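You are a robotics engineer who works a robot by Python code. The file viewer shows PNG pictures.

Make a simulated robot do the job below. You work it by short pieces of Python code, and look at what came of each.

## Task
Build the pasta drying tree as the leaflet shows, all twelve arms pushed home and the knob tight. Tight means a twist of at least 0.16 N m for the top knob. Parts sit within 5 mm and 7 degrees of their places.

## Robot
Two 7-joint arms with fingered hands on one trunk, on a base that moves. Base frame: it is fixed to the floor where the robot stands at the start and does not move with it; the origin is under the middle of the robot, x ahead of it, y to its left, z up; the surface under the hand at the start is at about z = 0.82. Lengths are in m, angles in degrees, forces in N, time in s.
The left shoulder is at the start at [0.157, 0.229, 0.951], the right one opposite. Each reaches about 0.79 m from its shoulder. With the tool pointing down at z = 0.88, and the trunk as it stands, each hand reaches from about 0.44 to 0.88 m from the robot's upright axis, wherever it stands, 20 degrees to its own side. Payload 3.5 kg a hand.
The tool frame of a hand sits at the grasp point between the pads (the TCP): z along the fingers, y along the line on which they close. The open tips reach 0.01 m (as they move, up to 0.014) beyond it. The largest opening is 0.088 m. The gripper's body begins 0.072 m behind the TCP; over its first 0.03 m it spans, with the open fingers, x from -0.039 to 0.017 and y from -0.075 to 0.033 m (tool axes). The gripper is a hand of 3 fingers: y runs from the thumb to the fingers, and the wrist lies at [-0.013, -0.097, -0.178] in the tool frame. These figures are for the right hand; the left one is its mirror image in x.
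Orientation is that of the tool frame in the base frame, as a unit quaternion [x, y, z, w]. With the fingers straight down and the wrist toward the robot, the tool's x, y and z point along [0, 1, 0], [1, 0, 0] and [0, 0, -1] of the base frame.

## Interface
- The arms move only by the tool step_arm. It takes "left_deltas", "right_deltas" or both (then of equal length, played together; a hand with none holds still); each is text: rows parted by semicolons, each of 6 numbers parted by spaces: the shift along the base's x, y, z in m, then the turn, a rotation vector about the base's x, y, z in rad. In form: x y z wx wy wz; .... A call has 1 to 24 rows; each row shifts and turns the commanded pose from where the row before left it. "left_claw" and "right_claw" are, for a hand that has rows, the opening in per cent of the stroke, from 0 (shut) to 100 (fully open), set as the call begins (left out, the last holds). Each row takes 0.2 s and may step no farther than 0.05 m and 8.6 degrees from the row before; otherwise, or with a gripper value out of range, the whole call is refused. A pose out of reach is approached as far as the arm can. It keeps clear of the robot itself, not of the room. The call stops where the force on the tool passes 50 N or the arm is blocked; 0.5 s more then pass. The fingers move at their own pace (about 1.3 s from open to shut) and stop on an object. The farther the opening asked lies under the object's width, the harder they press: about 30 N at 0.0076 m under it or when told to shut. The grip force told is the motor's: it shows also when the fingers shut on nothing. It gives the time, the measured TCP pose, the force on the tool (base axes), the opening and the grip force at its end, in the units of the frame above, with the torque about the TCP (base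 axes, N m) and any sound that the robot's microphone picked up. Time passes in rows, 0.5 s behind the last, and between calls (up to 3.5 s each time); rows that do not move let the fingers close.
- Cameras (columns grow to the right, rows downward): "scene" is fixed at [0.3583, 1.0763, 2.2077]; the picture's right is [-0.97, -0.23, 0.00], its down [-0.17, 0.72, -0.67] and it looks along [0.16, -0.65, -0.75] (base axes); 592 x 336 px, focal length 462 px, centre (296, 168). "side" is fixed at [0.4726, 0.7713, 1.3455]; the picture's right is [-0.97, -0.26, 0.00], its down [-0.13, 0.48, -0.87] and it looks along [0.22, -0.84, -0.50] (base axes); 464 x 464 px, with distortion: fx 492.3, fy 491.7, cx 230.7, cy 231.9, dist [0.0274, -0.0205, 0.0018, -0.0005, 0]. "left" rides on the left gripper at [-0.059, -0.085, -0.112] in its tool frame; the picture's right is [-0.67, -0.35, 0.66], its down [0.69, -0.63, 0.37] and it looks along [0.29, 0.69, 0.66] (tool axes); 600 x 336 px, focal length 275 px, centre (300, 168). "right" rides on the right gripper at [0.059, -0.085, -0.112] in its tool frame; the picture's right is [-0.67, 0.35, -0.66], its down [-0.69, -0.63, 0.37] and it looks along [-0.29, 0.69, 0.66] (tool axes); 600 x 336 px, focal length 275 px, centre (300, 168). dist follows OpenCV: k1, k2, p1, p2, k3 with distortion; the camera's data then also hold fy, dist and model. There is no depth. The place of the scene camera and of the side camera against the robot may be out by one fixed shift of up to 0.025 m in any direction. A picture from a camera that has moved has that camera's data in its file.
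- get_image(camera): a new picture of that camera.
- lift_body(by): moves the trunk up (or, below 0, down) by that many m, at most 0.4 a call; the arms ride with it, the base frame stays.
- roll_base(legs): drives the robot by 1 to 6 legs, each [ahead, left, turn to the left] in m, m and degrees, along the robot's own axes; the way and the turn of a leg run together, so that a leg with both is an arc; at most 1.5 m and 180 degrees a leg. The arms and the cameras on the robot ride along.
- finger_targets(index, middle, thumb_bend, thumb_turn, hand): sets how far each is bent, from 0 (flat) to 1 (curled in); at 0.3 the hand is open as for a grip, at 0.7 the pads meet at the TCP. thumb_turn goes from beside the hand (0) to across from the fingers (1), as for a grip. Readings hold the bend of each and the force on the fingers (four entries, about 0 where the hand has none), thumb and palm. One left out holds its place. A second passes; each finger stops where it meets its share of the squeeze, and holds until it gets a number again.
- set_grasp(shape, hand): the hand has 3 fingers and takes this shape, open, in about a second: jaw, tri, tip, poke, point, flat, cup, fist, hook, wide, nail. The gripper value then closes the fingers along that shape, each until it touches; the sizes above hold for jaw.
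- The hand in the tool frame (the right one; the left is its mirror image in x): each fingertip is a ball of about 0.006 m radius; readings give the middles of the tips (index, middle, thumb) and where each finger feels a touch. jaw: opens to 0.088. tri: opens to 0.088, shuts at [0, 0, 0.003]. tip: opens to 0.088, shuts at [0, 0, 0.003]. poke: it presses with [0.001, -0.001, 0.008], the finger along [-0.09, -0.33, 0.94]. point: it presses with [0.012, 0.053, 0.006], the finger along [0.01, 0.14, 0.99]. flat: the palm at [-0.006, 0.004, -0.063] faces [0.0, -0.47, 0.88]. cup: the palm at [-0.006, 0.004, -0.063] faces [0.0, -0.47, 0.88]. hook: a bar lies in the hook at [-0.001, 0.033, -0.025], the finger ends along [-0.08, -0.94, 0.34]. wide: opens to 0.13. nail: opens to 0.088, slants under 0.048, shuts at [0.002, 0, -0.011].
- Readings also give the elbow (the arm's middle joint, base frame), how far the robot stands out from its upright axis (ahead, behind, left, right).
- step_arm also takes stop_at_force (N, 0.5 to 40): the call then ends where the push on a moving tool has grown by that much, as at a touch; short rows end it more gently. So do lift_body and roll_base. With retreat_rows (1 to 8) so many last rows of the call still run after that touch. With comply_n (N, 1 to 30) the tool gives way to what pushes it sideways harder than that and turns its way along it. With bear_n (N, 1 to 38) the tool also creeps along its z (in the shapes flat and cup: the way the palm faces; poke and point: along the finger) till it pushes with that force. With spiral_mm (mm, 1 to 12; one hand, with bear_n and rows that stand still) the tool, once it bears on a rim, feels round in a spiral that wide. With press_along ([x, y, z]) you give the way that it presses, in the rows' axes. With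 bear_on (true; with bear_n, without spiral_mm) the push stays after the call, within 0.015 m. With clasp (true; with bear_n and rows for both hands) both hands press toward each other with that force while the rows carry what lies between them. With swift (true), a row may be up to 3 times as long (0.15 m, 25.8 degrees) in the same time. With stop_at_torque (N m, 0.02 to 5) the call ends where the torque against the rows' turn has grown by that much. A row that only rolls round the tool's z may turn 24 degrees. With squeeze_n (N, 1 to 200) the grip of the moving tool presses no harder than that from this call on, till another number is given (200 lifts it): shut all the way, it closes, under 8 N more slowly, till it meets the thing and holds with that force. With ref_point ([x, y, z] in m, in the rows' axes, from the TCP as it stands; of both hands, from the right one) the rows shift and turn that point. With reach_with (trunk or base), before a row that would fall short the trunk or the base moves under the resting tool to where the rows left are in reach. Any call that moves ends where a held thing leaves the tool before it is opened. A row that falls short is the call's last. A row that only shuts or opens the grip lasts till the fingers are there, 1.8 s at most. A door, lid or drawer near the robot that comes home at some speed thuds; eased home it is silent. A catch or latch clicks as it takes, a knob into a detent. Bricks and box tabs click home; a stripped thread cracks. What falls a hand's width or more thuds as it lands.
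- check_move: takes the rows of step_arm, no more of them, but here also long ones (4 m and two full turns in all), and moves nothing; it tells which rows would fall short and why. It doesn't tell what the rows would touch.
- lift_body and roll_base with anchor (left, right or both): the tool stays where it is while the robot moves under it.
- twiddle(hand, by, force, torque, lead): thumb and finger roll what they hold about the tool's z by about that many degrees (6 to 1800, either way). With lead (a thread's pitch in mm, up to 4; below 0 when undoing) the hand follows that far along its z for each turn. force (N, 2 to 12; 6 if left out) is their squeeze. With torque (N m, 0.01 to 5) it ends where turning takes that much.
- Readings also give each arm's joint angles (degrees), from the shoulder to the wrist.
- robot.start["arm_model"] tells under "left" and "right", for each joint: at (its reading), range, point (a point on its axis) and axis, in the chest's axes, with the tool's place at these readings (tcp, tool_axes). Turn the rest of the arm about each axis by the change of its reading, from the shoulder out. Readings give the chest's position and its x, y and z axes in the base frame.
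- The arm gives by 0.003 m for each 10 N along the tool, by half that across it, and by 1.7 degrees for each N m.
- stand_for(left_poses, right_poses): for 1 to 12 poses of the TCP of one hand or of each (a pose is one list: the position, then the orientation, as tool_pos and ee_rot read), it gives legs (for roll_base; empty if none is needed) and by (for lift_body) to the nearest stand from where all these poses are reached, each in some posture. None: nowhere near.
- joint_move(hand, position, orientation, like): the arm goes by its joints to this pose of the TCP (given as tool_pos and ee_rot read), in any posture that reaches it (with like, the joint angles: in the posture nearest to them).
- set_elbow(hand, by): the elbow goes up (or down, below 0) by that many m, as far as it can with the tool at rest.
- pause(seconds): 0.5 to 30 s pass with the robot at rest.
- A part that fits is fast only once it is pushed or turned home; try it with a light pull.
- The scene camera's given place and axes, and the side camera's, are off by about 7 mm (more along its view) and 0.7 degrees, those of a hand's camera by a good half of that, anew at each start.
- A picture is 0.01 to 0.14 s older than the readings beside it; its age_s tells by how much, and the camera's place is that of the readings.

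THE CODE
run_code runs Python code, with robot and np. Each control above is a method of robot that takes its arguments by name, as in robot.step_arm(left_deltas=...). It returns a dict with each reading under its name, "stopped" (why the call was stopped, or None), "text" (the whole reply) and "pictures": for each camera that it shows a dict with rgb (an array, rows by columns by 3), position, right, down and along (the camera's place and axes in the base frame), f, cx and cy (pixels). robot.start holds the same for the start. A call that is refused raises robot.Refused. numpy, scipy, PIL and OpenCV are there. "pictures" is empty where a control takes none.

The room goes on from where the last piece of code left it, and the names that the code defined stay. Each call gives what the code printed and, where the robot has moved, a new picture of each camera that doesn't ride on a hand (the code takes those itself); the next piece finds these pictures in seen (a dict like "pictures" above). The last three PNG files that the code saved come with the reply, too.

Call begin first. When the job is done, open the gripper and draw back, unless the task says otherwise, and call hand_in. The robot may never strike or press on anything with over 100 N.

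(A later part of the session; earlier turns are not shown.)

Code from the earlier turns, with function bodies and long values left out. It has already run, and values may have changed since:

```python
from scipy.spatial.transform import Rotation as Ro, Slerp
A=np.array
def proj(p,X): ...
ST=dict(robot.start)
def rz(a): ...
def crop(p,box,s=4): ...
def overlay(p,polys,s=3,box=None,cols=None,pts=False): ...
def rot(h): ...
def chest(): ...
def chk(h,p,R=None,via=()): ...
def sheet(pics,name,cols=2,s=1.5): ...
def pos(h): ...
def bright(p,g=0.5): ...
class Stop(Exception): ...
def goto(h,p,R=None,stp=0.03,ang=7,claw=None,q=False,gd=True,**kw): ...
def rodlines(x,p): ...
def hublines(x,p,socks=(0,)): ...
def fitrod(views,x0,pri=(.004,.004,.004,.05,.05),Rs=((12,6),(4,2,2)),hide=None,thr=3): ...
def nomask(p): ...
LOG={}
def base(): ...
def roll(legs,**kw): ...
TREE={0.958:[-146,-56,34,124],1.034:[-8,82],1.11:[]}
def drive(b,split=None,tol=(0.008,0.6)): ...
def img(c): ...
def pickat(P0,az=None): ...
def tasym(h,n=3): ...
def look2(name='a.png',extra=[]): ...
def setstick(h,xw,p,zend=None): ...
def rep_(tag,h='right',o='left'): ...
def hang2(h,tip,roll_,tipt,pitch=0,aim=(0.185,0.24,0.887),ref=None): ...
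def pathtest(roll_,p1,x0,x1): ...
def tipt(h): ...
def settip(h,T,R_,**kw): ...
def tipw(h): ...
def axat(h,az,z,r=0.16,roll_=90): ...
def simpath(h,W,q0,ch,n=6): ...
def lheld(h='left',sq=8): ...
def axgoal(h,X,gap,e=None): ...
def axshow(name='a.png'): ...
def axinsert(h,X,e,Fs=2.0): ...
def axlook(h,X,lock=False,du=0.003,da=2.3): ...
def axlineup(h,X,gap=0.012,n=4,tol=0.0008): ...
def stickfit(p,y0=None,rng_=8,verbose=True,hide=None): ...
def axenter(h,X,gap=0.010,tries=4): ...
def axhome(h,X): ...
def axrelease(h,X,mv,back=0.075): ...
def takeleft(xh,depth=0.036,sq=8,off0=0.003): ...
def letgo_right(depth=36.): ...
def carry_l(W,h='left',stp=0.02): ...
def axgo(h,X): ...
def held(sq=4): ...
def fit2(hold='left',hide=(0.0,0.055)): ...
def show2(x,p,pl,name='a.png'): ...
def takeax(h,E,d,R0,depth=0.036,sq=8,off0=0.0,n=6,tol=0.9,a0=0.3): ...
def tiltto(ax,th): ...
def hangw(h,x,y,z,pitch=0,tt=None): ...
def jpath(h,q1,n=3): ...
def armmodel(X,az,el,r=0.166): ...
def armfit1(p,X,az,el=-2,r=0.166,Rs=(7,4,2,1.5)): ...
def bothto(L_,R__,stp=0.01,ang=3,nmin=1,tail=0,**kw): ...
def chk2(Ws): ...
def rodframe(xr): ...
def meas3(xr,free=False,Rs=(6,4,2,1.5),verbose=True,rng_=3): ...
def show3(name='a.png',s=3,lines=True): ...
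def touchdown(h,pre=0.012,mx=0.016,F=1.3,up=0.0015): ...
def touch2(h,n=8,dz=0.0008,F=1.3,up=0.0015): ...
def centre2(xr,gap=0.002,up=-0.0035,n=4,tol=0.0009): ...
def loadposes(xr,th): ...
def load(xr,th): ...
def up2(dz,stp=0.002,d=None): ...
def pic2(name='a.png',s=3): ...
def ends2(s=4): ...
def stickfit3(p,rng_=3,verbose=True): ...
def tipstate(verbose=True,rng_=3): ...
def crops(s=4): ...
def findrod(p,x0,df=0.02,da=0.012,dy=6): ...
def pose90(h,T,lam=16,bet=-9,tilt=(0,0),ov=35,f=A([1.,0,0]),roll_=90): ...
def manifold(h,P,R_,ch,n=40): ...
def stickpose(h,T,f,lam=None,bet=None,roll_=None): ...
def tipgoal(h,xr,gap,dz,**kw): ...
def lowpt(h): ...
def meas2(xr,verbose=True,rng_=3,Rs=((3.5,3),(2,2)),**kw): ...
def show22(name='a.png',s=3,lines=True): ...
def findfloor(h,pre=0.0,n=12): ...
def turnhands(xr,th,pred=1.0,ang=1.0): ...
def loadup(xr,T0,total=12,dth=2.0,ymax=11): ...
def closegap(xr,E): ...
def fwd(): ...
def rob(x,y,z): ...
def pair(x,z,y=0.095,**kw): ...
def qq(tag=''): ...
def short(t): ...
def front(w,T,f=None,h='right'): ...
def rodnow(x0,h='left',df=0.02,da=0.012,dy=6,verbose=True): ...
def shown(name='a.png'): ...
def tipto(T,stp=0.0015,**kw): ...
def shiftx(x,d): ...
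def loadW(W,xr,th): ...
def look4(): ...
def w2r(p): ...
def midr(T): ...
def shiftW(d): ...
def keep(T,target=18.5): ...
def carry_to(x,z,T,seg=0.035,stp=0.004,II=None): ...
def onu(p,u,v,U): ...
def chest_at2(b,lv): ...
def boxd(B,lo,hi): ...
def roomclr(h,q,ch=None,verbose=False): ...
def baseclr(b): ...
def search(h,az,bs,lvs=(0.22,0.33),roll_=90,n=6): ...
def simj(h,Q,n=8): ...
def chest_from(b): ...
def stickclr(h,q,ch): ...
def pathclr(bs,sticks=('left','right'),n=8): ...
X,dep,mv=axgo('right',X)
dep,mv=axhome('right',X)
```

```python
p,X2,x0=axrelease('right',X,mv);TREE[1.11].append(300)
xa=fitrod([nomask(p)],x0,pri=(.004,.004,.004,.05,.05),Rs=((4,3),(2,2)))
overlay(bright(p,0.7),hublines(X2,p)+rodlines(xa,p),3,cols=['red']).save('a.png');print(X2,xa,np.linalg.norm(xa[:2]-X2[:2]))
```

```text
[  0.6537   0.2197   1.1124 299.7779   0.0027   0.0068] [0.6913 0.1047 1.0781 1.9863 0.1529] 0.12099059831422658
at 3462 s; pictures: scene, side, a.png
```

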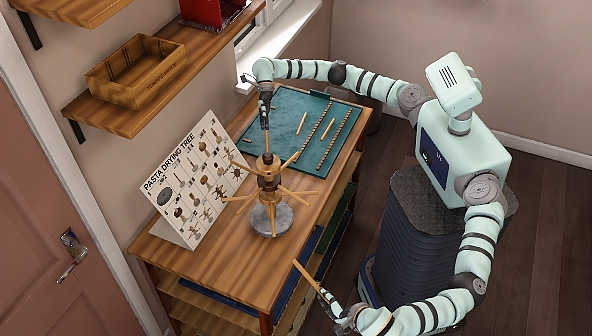

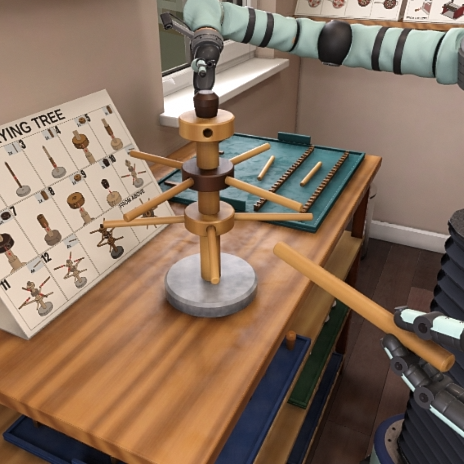

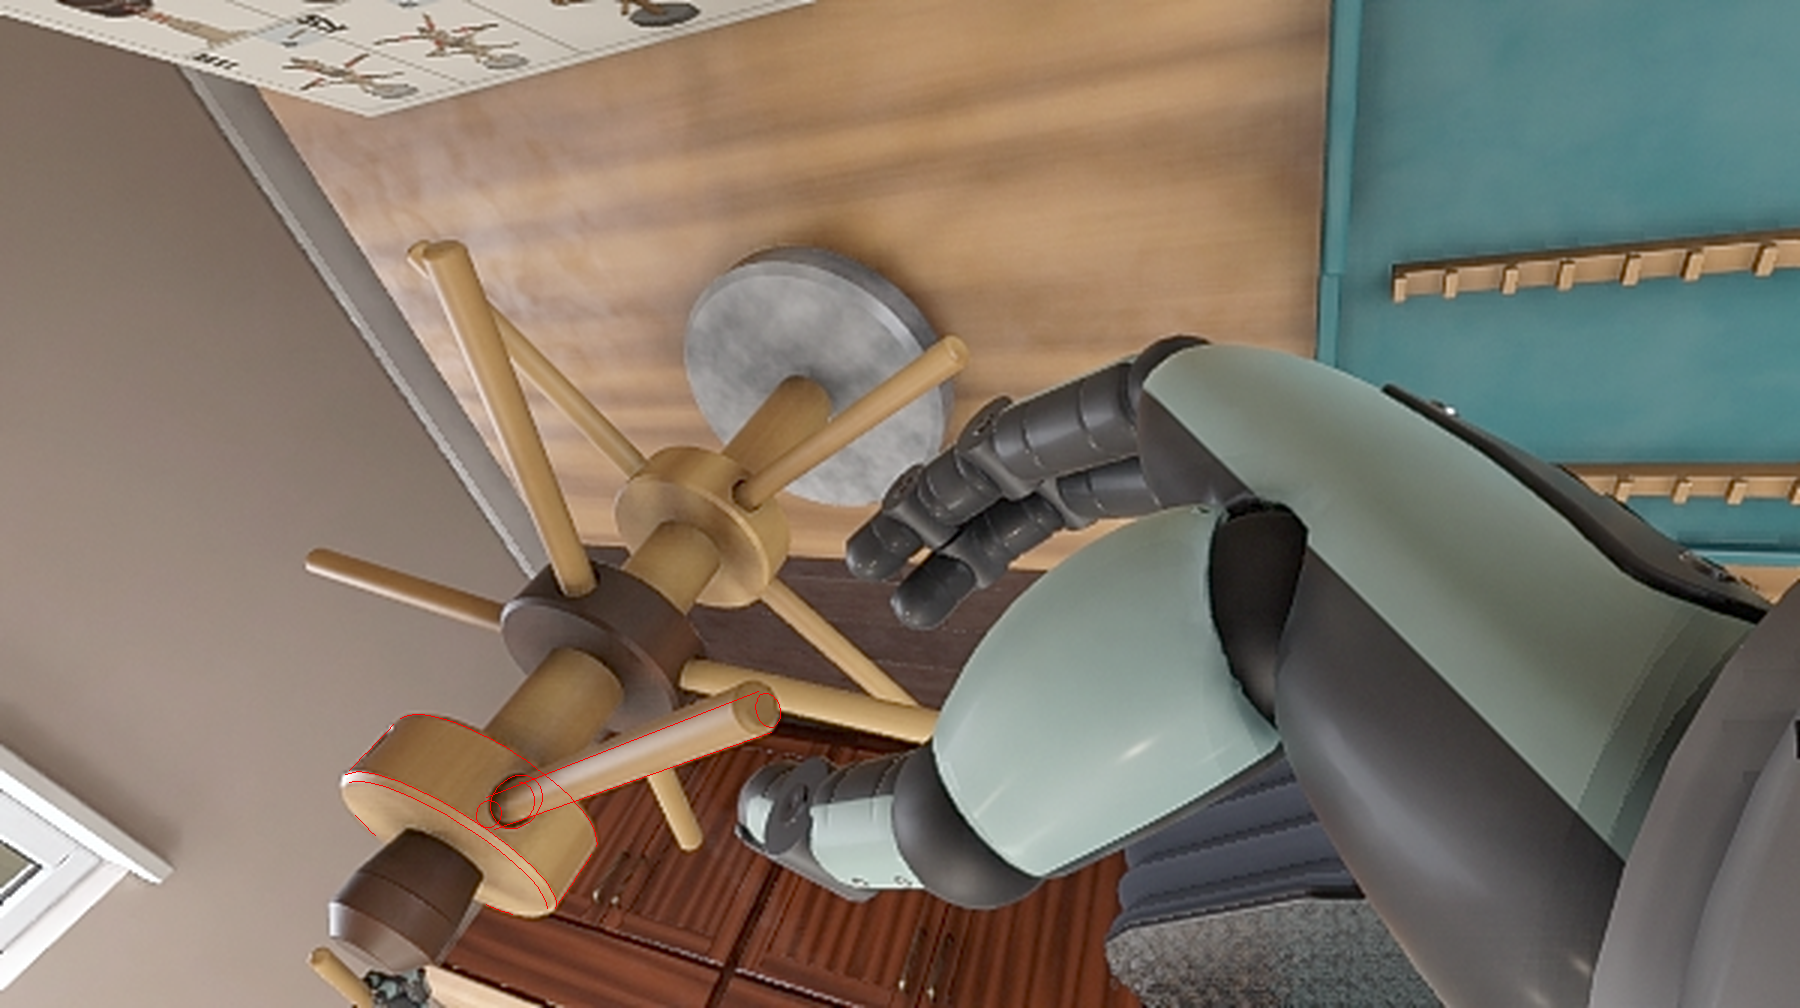

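```python
dO=rz(300).apply([1,0,0]);goto('right',pos('right')+dO*0.02+[0,0,0.06],stp=0.015,stop_at_force=3)
ps=img('scene');pd=img('side');SC=A(pd['position']);print(SC,proj(ps,[SC]))
for h in('left','right'):
    p=img(h);print(h,proj(p,[SC]),(SC-p['position'])@p['along'])
drive((0.07,-0.18,40),tol=(0.015,1));drive((-0.25,-0.1,40),tol=(0.015,1))
V={h:img(h) for h in('left','right')}
for h,p in V.items(): print(h,proj(p,[SC]),(SC-p['position'])@p['along'])
sheet([overlay(V[h],[A([SC])],2) for h in V],'a.png',cols=1,s=1)
```

```text
right t=3465 pos [0.7689 0.0236 1.1732] ypr [-54.3  89.1   5.5] F [-0.6 -0.2  0.8] T [ 0.   -0.02 -0.01] open 0.0374 grip 0.1 q [84, 70, -48, 47, -88, 119, -113] | stops so far: 1
   elbow [ 0.608 -0.273  1.19 ] clear 0.253
[0.324  0.8261 1.3319] [[275.6778 357.715 ]]
left [[ 10.8999 248.1583]] -0.13536947247782433
right [[ -2.3731 370.9217]] 0.6209941379749422
base [ 0.07  -0.183 39.8  ]  []
base [-0.249 -0.096 39.7  ]  []
left [[6070.1354 -371.8178]] 0.02142106073785568
right [[-187.3456  290.1807]] 0.4268477027732818
at 3469 s; pictures: scene, side, a.png
```

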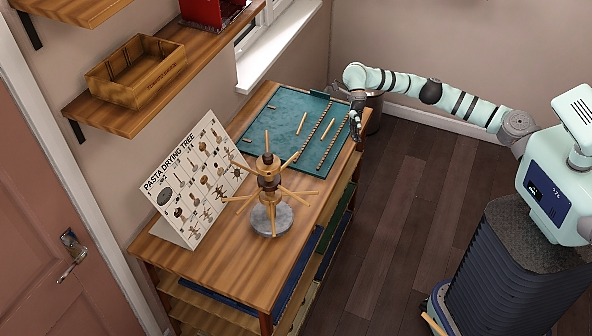

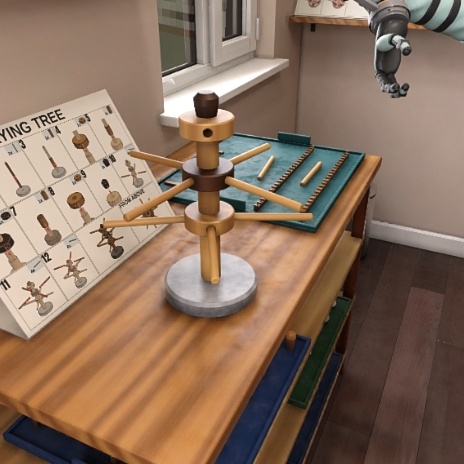

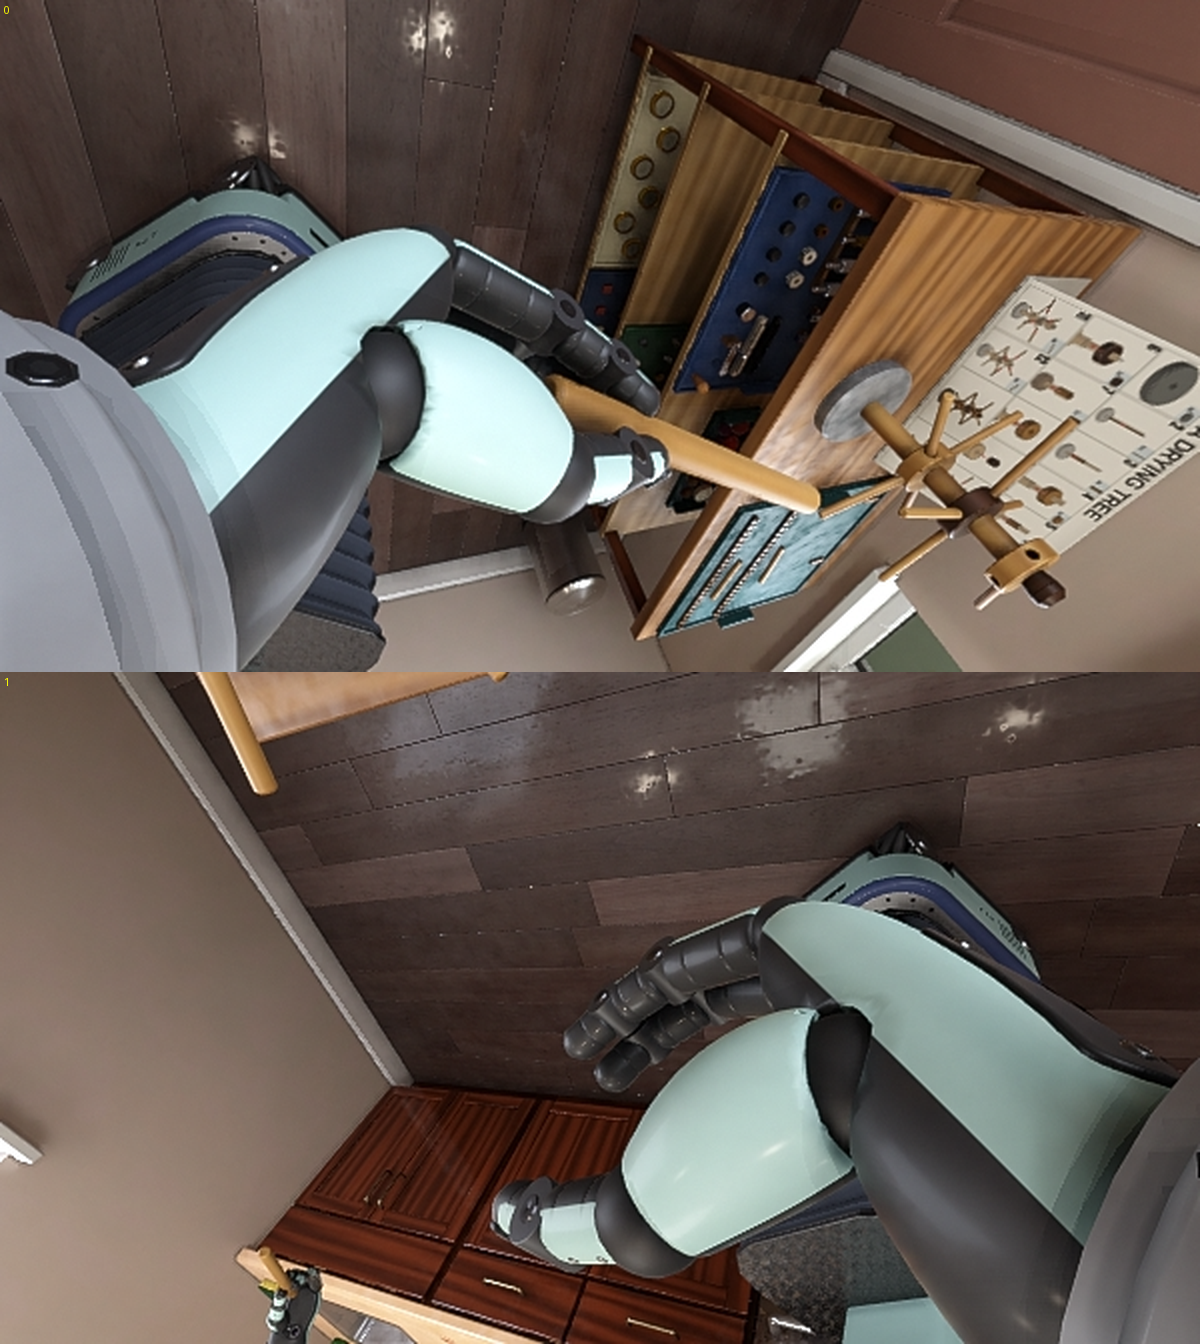

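```python
drive((-0.25,-0.1,20),tol=(0.02,1.5))
R0_=rot('right');P0_=pos('right');Rn=R0_*Ro.from_euler('x',30,degrees=True)
print(Rn.apply([0,0,1]).round(2),short(chk('right',P0_+[0,0,0.03],Rn)))
goto('right',P0_+[0,0,0.03],Rn,q=True);p=img('right');print(proj(p,[SC]),(SC-p['position'])@p['along'])
overlay(p,[A([SC]),A([[0.32,0.83,0],[0.32,0.83,1.2]])],3).save('a.png')
```

```text
base [-0.246 -0.096 20.1  ]  []
[-0.15  0.86  0.49] ok
[[153.6312 190.0002]] 1.0331674016527743
at 3473 s; pictures: scene, side, a.png
```

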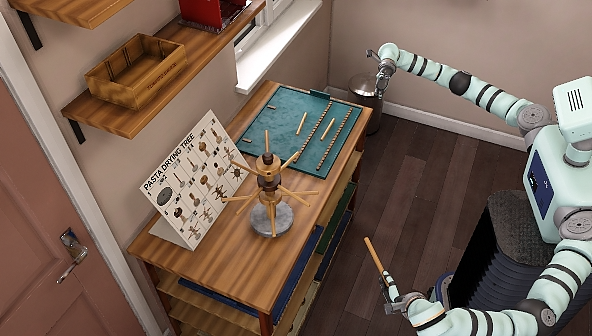

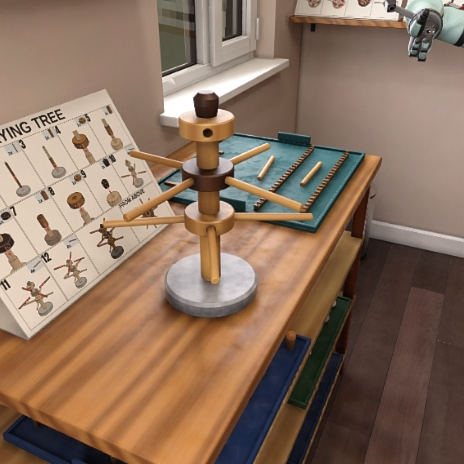

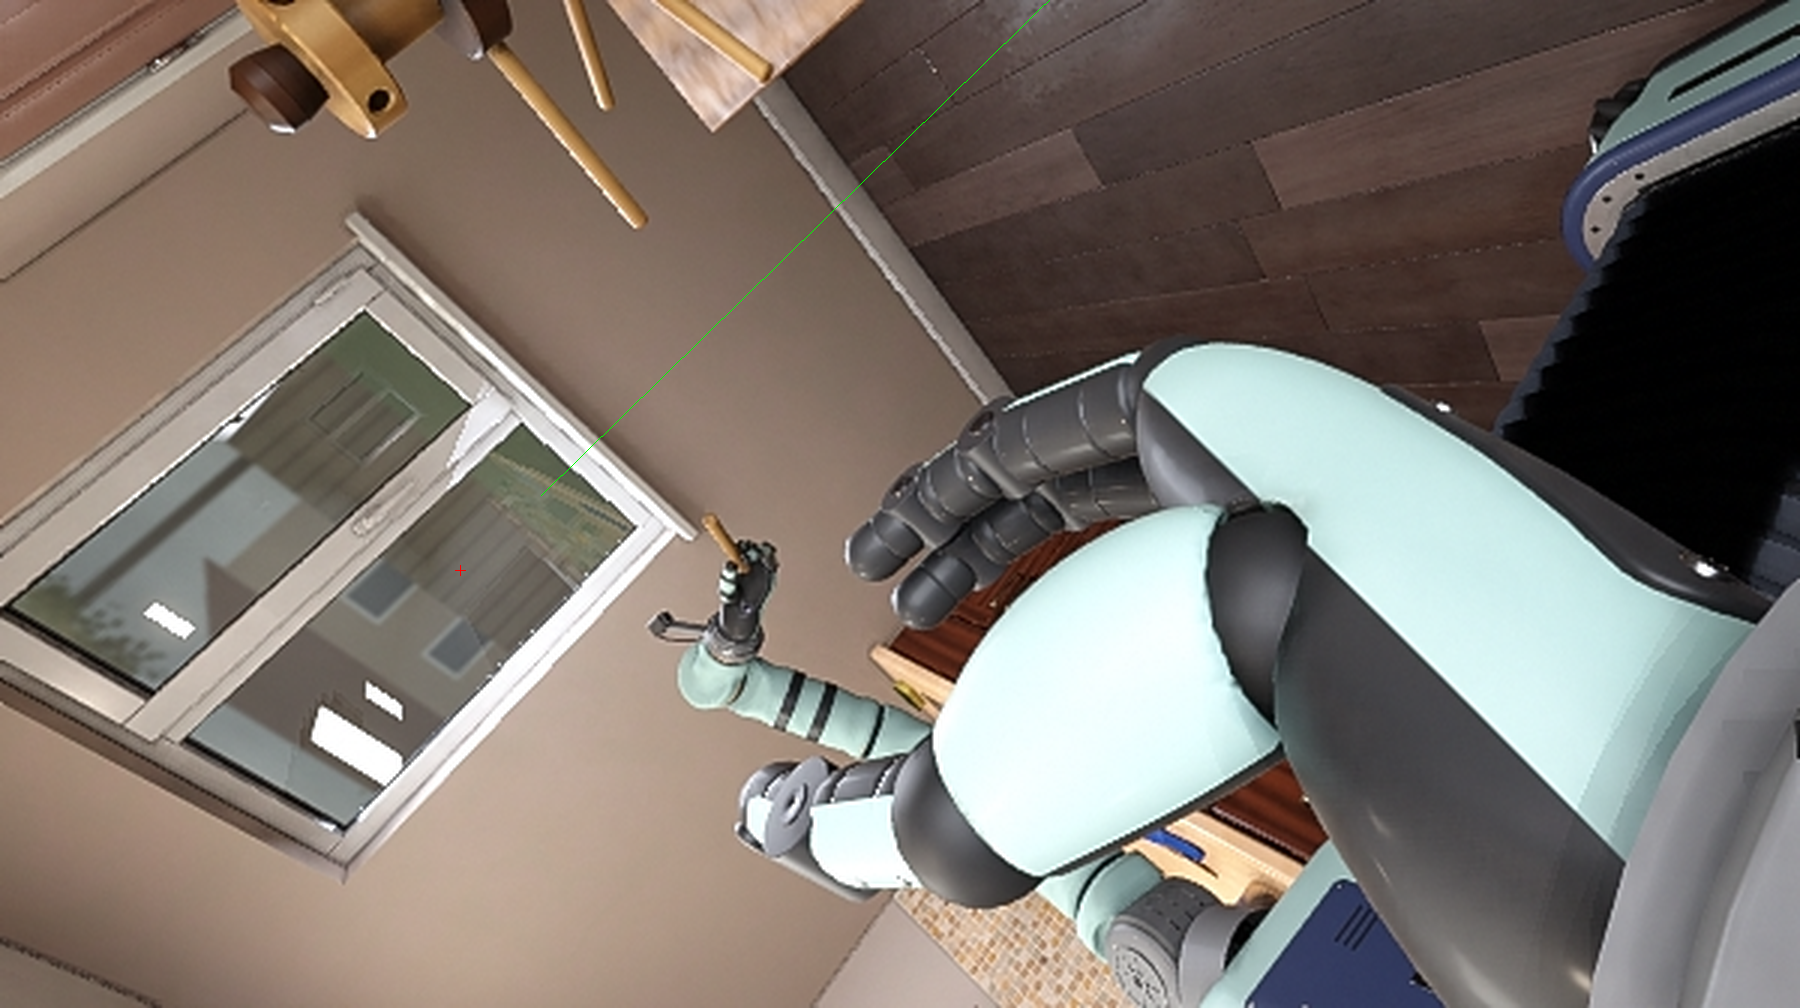

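```python
goto('right',pos('right')-[0,0,0.03],R0_,q=True)
P31=[(-0.25,-0.1,0),(-0.25,0.95,0),(-0.12,1.0,0),(-0.12,1.0,-80),(0.22,0.97,-80),(0.31,0.91,-80),(0.35,0.87,-80)]
pathclr(P31,sticks=('left',))
for b in P31[:-2]: drive(b,tol=(0.02,1.2))
p=img('left');overlay(p,[A([[1.07,0,1.0],[1.07,0.6,1.0]]),A([[1.058,-0.5,0.82],[1.058,0.543,0.82],[0.503,0.543,0.82]]),A([[0.844,0.452,0.82],[0.997,0.45,1.083],[0.994,0.025,1.083]])],3).save('a.png')
```

```text
(-0.25, -0.1, 0) {}
(-0.25, 0.95, 0) {'l_stick': 0.118}
(-0.12, 1.0, 0) {}
(-0.12, 1.0, -80) {}
(0.22, 0.97, -80) {'l_tree': 0.087, 'l_bracket': 0.067, 'l_stick': 0.089}
(0.31, 0.91, -80) {'l_tree': 0.096, 'l_wall': 0.098, 'l_bracket': 0.029, 'l_leaf': 0.105, 'l_door': 0.098, 'l_frame': 0.097, 'l_stick': 0.043}
(0.35, 0.87, -80) {'l_wall': 0.058, 'l_bracket': 0.03, 'l_leaf': 0.076, 'l_door': 0.071, 'l_frame': 0.073, 'l_stick': 0.032, 'base': 0.08}
base [-0.243 -0.098 -0.1  ]  []
base [-0.253  0.944 -0.4  ]  []
base [-0.113  0.999  0.   ]  []
base [ -0.113   0.999 -79.   ]  []
base [  0.223   0.978 -79.3  ]  []
at 3491 s; pictures: scene, side, a.png
```

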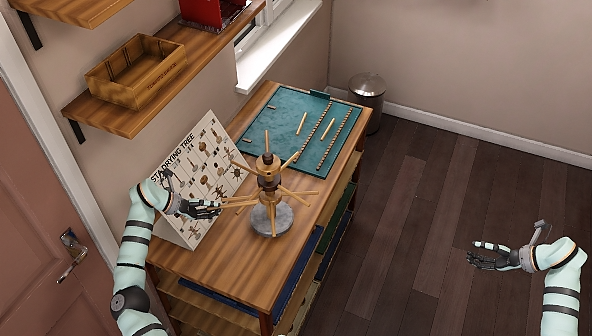

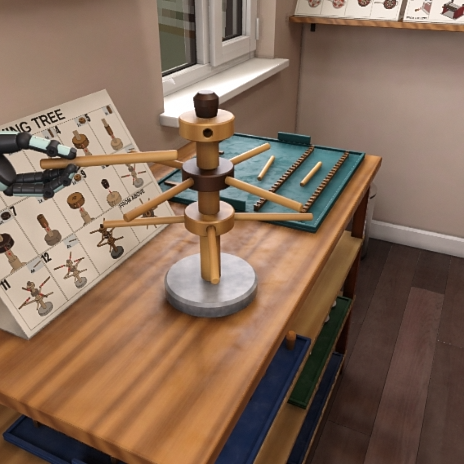

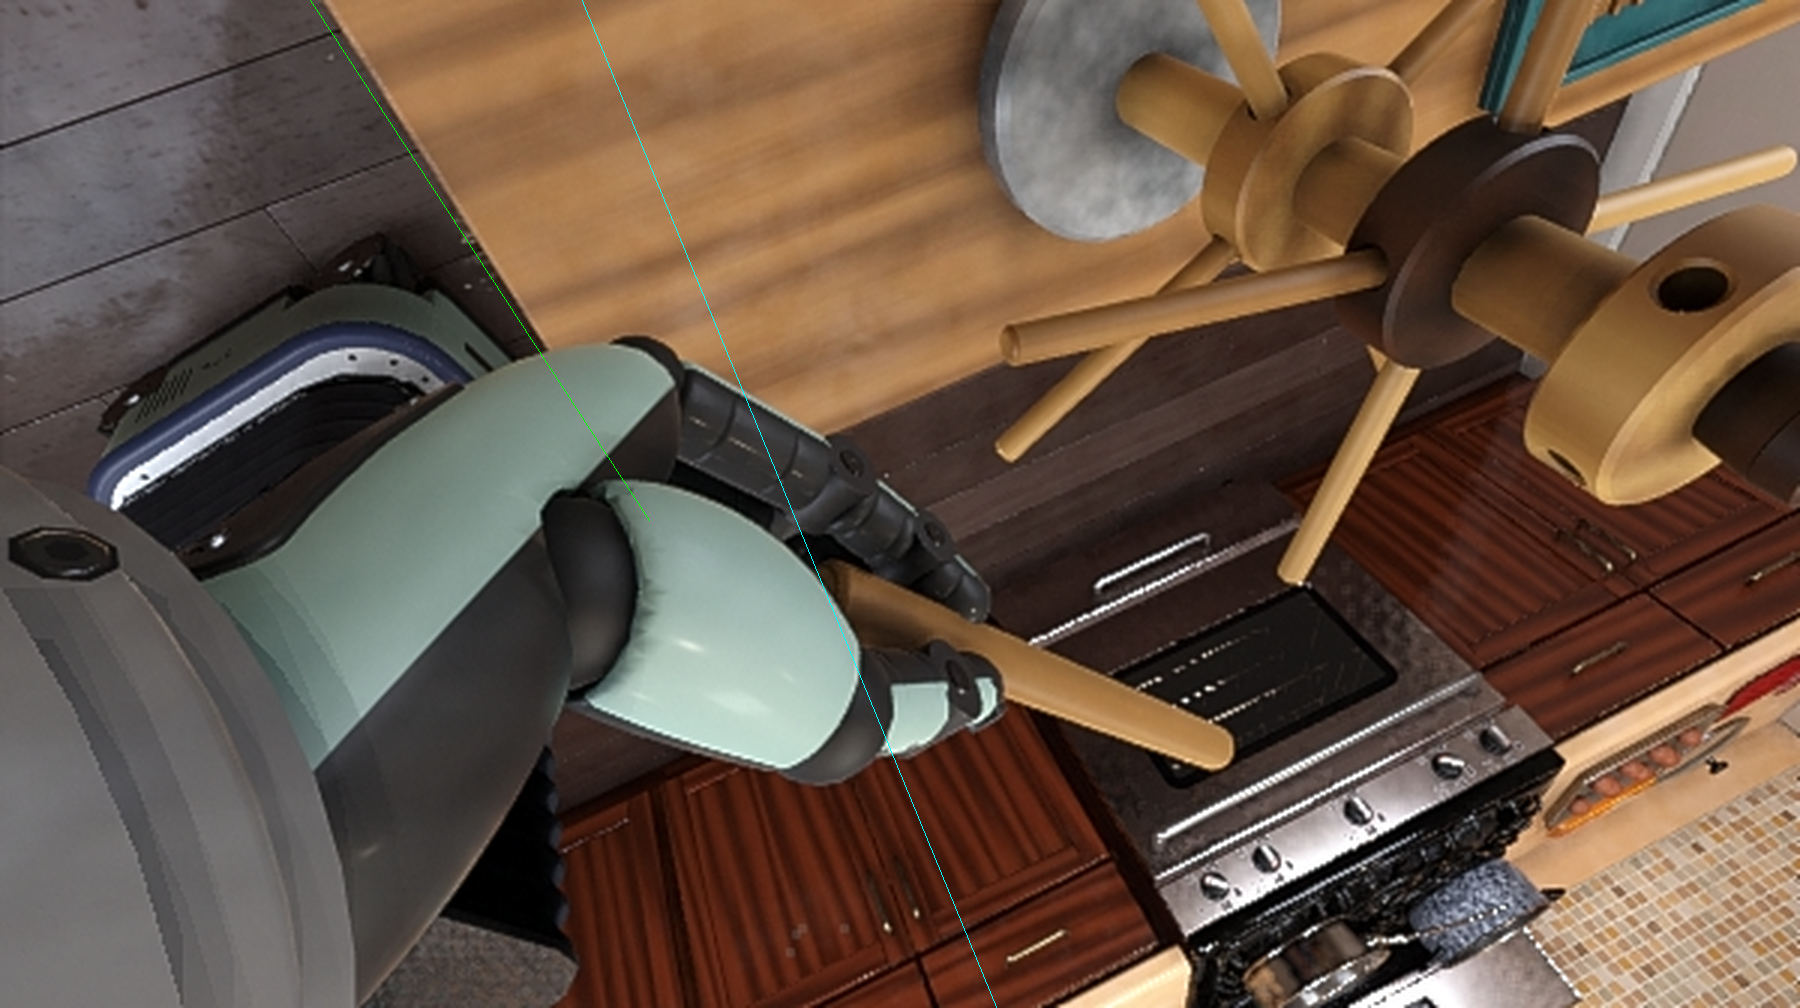

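```python
goto('left',pos('left')-[0,0,0.012],q=True)
def slowdrive(b):
    c=base();d=rz(-c[2]).apply(np.r_[A(b[:2])-c[:2],0]);r=roll([[float(d[0]),float(d[1]),0]],stop_at_force=5)
    if r['stopped']: raise Stop(r['stopped'])
slowdrive((0.30,0.905));print(roomclr('left',ST['left_joint angles']))
slowdrive((0.345,0.865));print(roomclr('left',ST['left_joint angles']),stickclr('left',ST['left_joint angles'],chest()))
X=A([0.6541,0.2212,1.1116,30,0,0])
X,e,dd,p=axlook('left',X,du=0.008,da=4);axshow();print(X)
ps=img('scene');crop(ps,(0,60,330,336),4).save('b.png')
```

```text
base [  0.301   0.903 -79.3  ]  []
{'tree': 0.134, 'table': 0.223, 'wall': 0.096, 'shelf': 0.145, 'bracket': 0.041, 'leaf': 0.095, 'door': 0.095, 'frame': 0.095}
base [  0.347   0.868 -79.3  ]  []
{'tree': 0.146, 'table': 0.223, 'wall': 0.053, 'shelf': 0.145, 'bracket': 0.05, 'leaf': 0.064, 'door': 0.065, 'frame': 0.069} 0.03979272042111936
  hub [ 0.6555  0.2207  1.112  30.8144] tip (gap,side,up) [48.6  2.8  7.2] angles [ 2.4 -2.7] tilt [-1.4 -2.8] gy 3.3
[ 0.6555  0.2207  1.112  30.8144  0.0058  0.0054]
at 3497 s; pictures: scene, side, a.png, b.png
```

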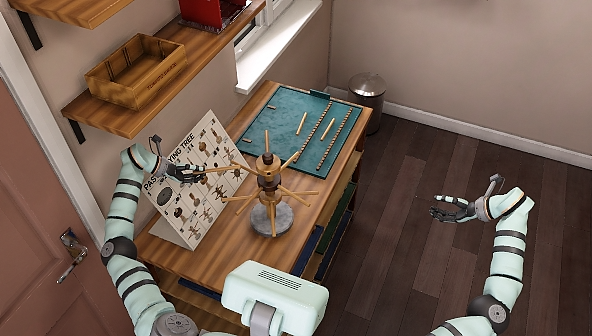

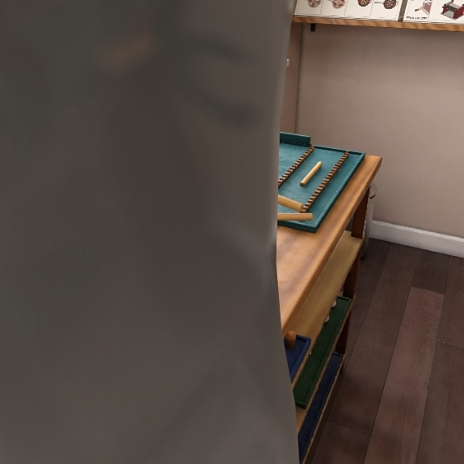

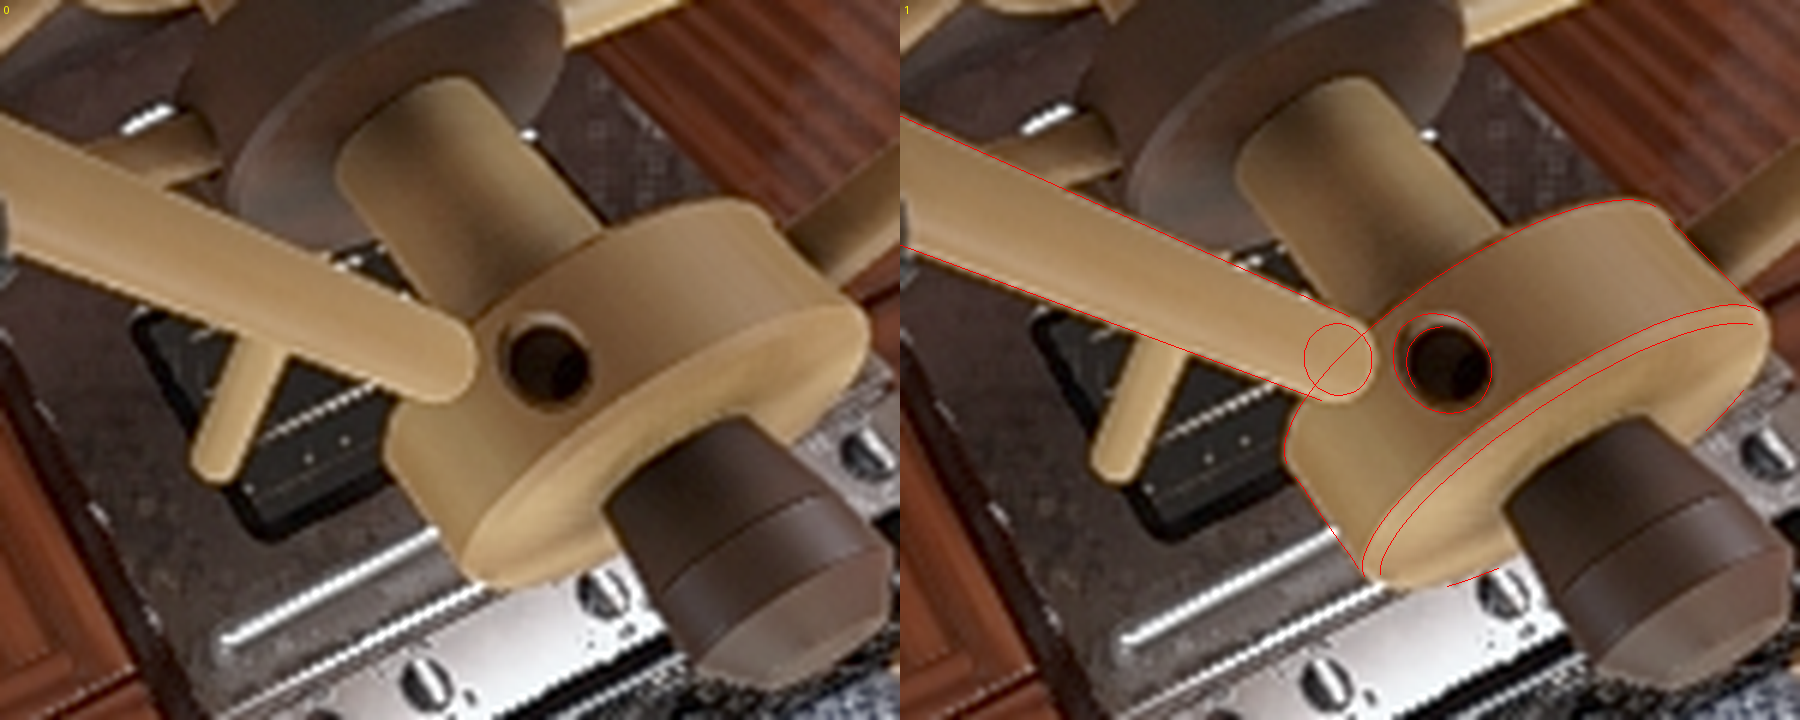

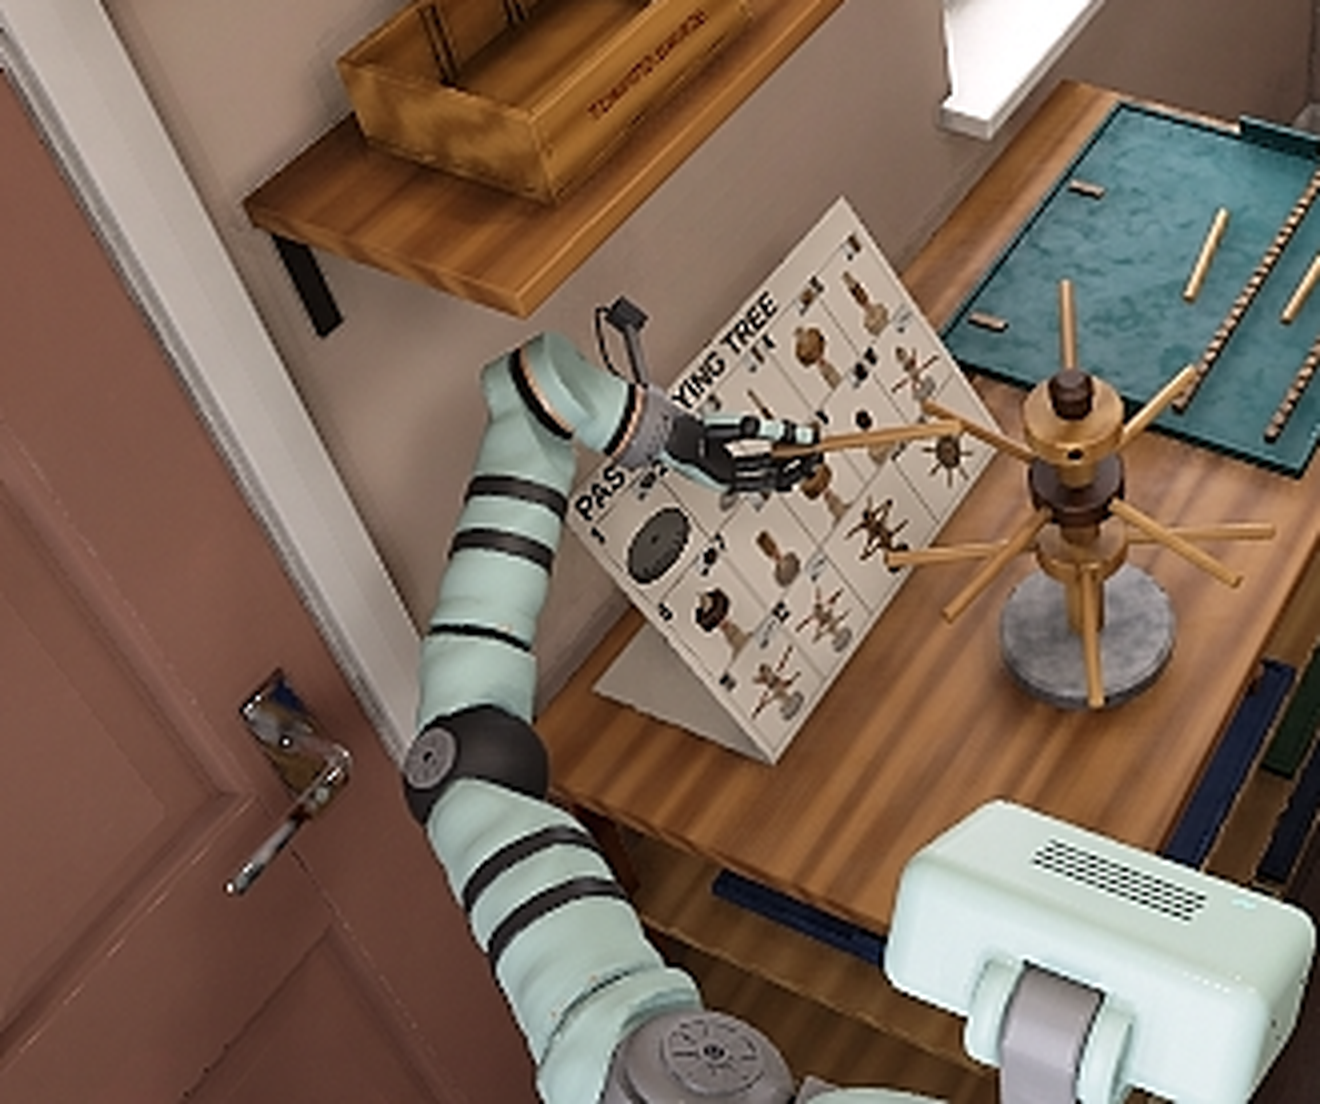

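```python
X,dep,mv=axgo('left',X);print(roomclr('left',ST['left_joint angles']));qq()
```

```text
hub [ 0.657   0.2208  1.112  30.8003] tip (gap,side,up) [28.1  1.3  0.5] angles [-0.2  0.1] tilt [-1.4 -2.8] gy 3.3
  hub [ 0.6553  0.2202  1.1111 30.8003] tip (gap,side,up) [12.4  0.3 -0. ] angles [-0.1 -0.1] tilt [-1.4 -2.8] gy 3.4
  entered: hand depth 8.0 hub gave 0.8 F [-0.1  0.4  0.1]
{'tree': 0.119, 'table': 0.224, 'wall': 0.096, 'shelf': 0.14, 'bracket': 0.056, 'leaf': 0.097, 'door': 0.1, 'frame': 0.113}
 [  74   63  -32   49 -100  110 -102] [  84   70  -48   48  -87  119 -113] elbows [0.29 0.44 1.14] trunk [-0.221, 0.234]
at 3501 s; pictures: scene, side, a.png
```

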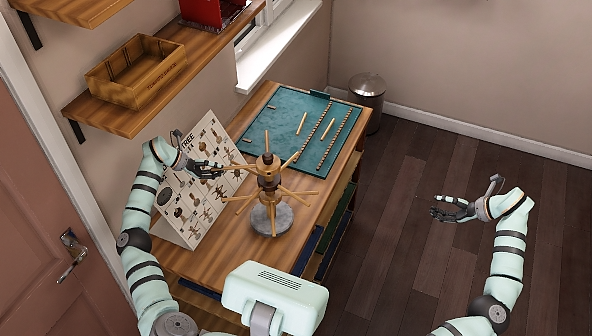

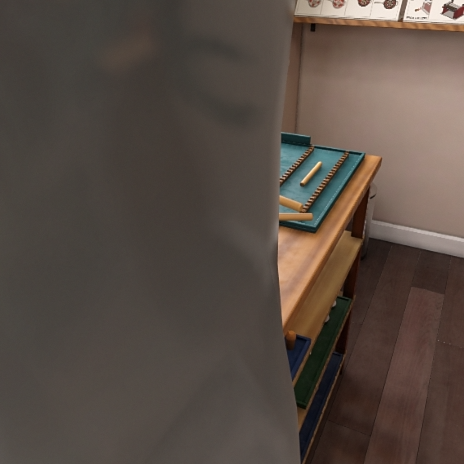

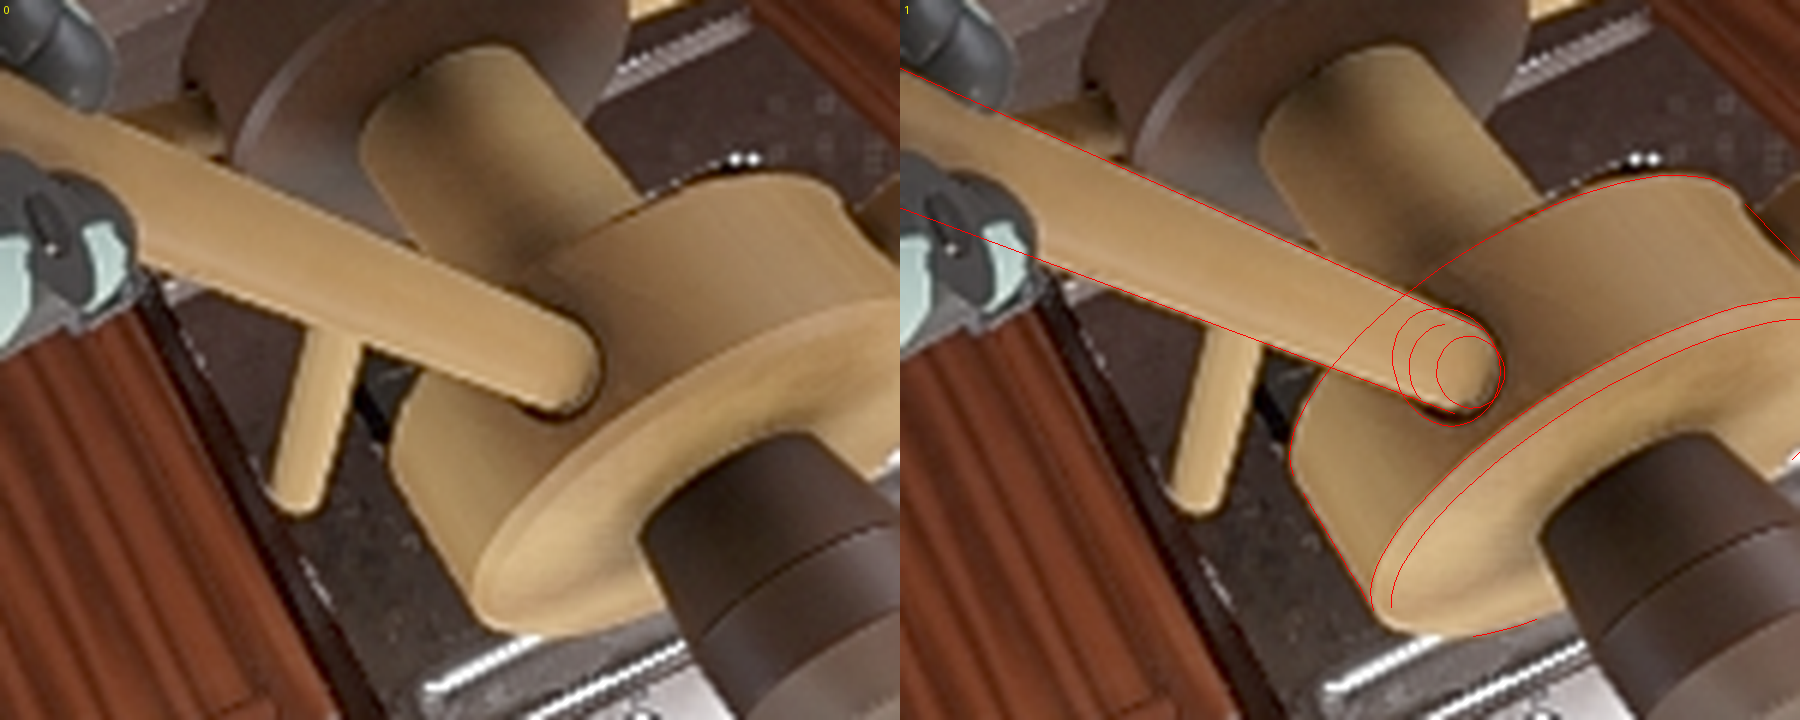

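```python
dep,mv=axhome('left',X);axshow()
```

```text
hand 15.9 hub gave -0.2 net 16.1 Fax -0.9 []
  hand 22.8 hub gave 0.2 net 22.6 Fax 0.2 []
  hand 24.6 hub gave 1.4 net 23.1 Fax 0.5 []
  hand 27.5 hub gave 4.5 net 23.0 Fax -1.0 []
at 3509 s; pictures: scene, side, a.png
```

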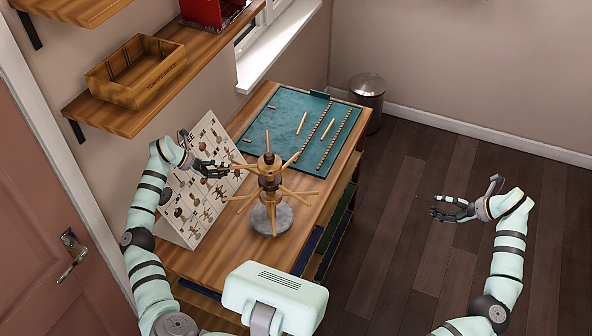

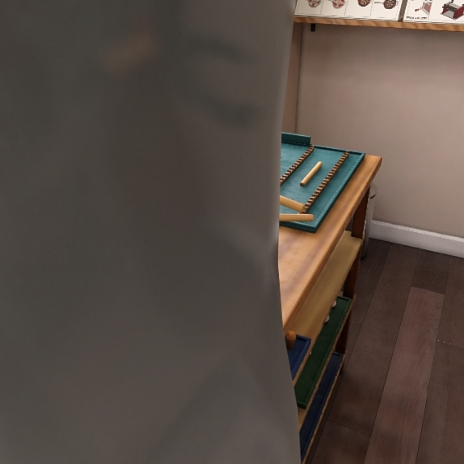

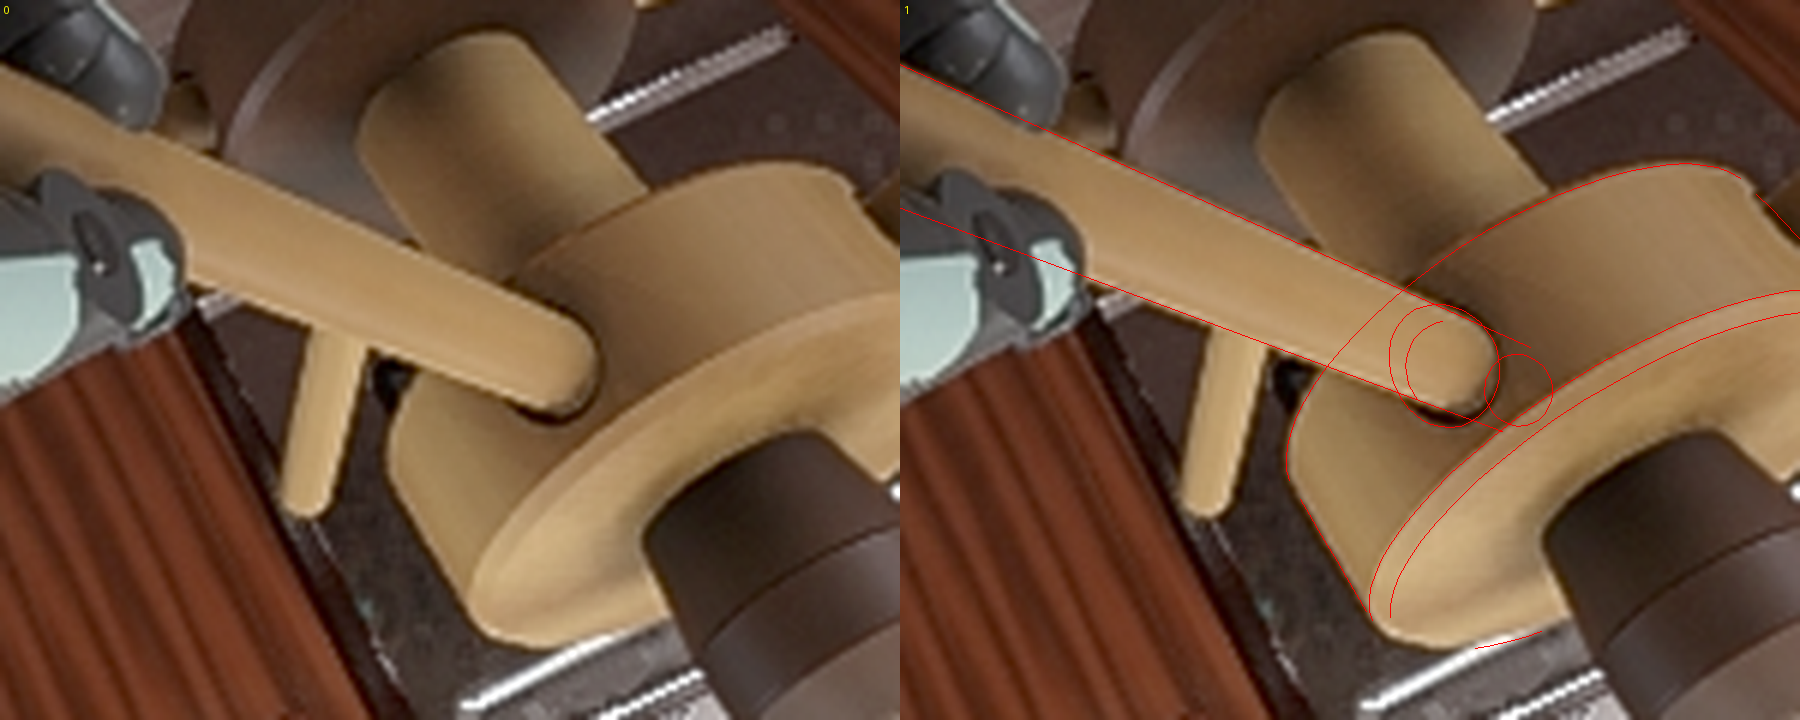

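```python
p,X2,x0=axrelease('left',X,mv,back=0.064);TREE[1.11].append(31)
y,xa=armfit1(p,X2,X[3]);print(y)
overlay(bright(p,0.7),hublines(X2,p)+rodlines(xa,p),3,cols=['red']).save('a.png');print(X2,roomclr('left',ST['left_joint angles']),np.linalg.norm(pos('left')[:2]-X2[:2]))
LOG['v31']=p
```

```text
[30.2263 -2.0598]
[ 0.6566  0.2198  1.1119 30.8003  0.0023  0.025 ] {'tree': 0.071, 'table': 0.224, 'wall': 0.056, 'shelf': 0.14, 'bracket': 0.048, 'leaf': 0.067, 'door': 0.084, 'frame': 0.081} 0.19705839139669504
at 3515 s; pictures: scene, side, a.png
```

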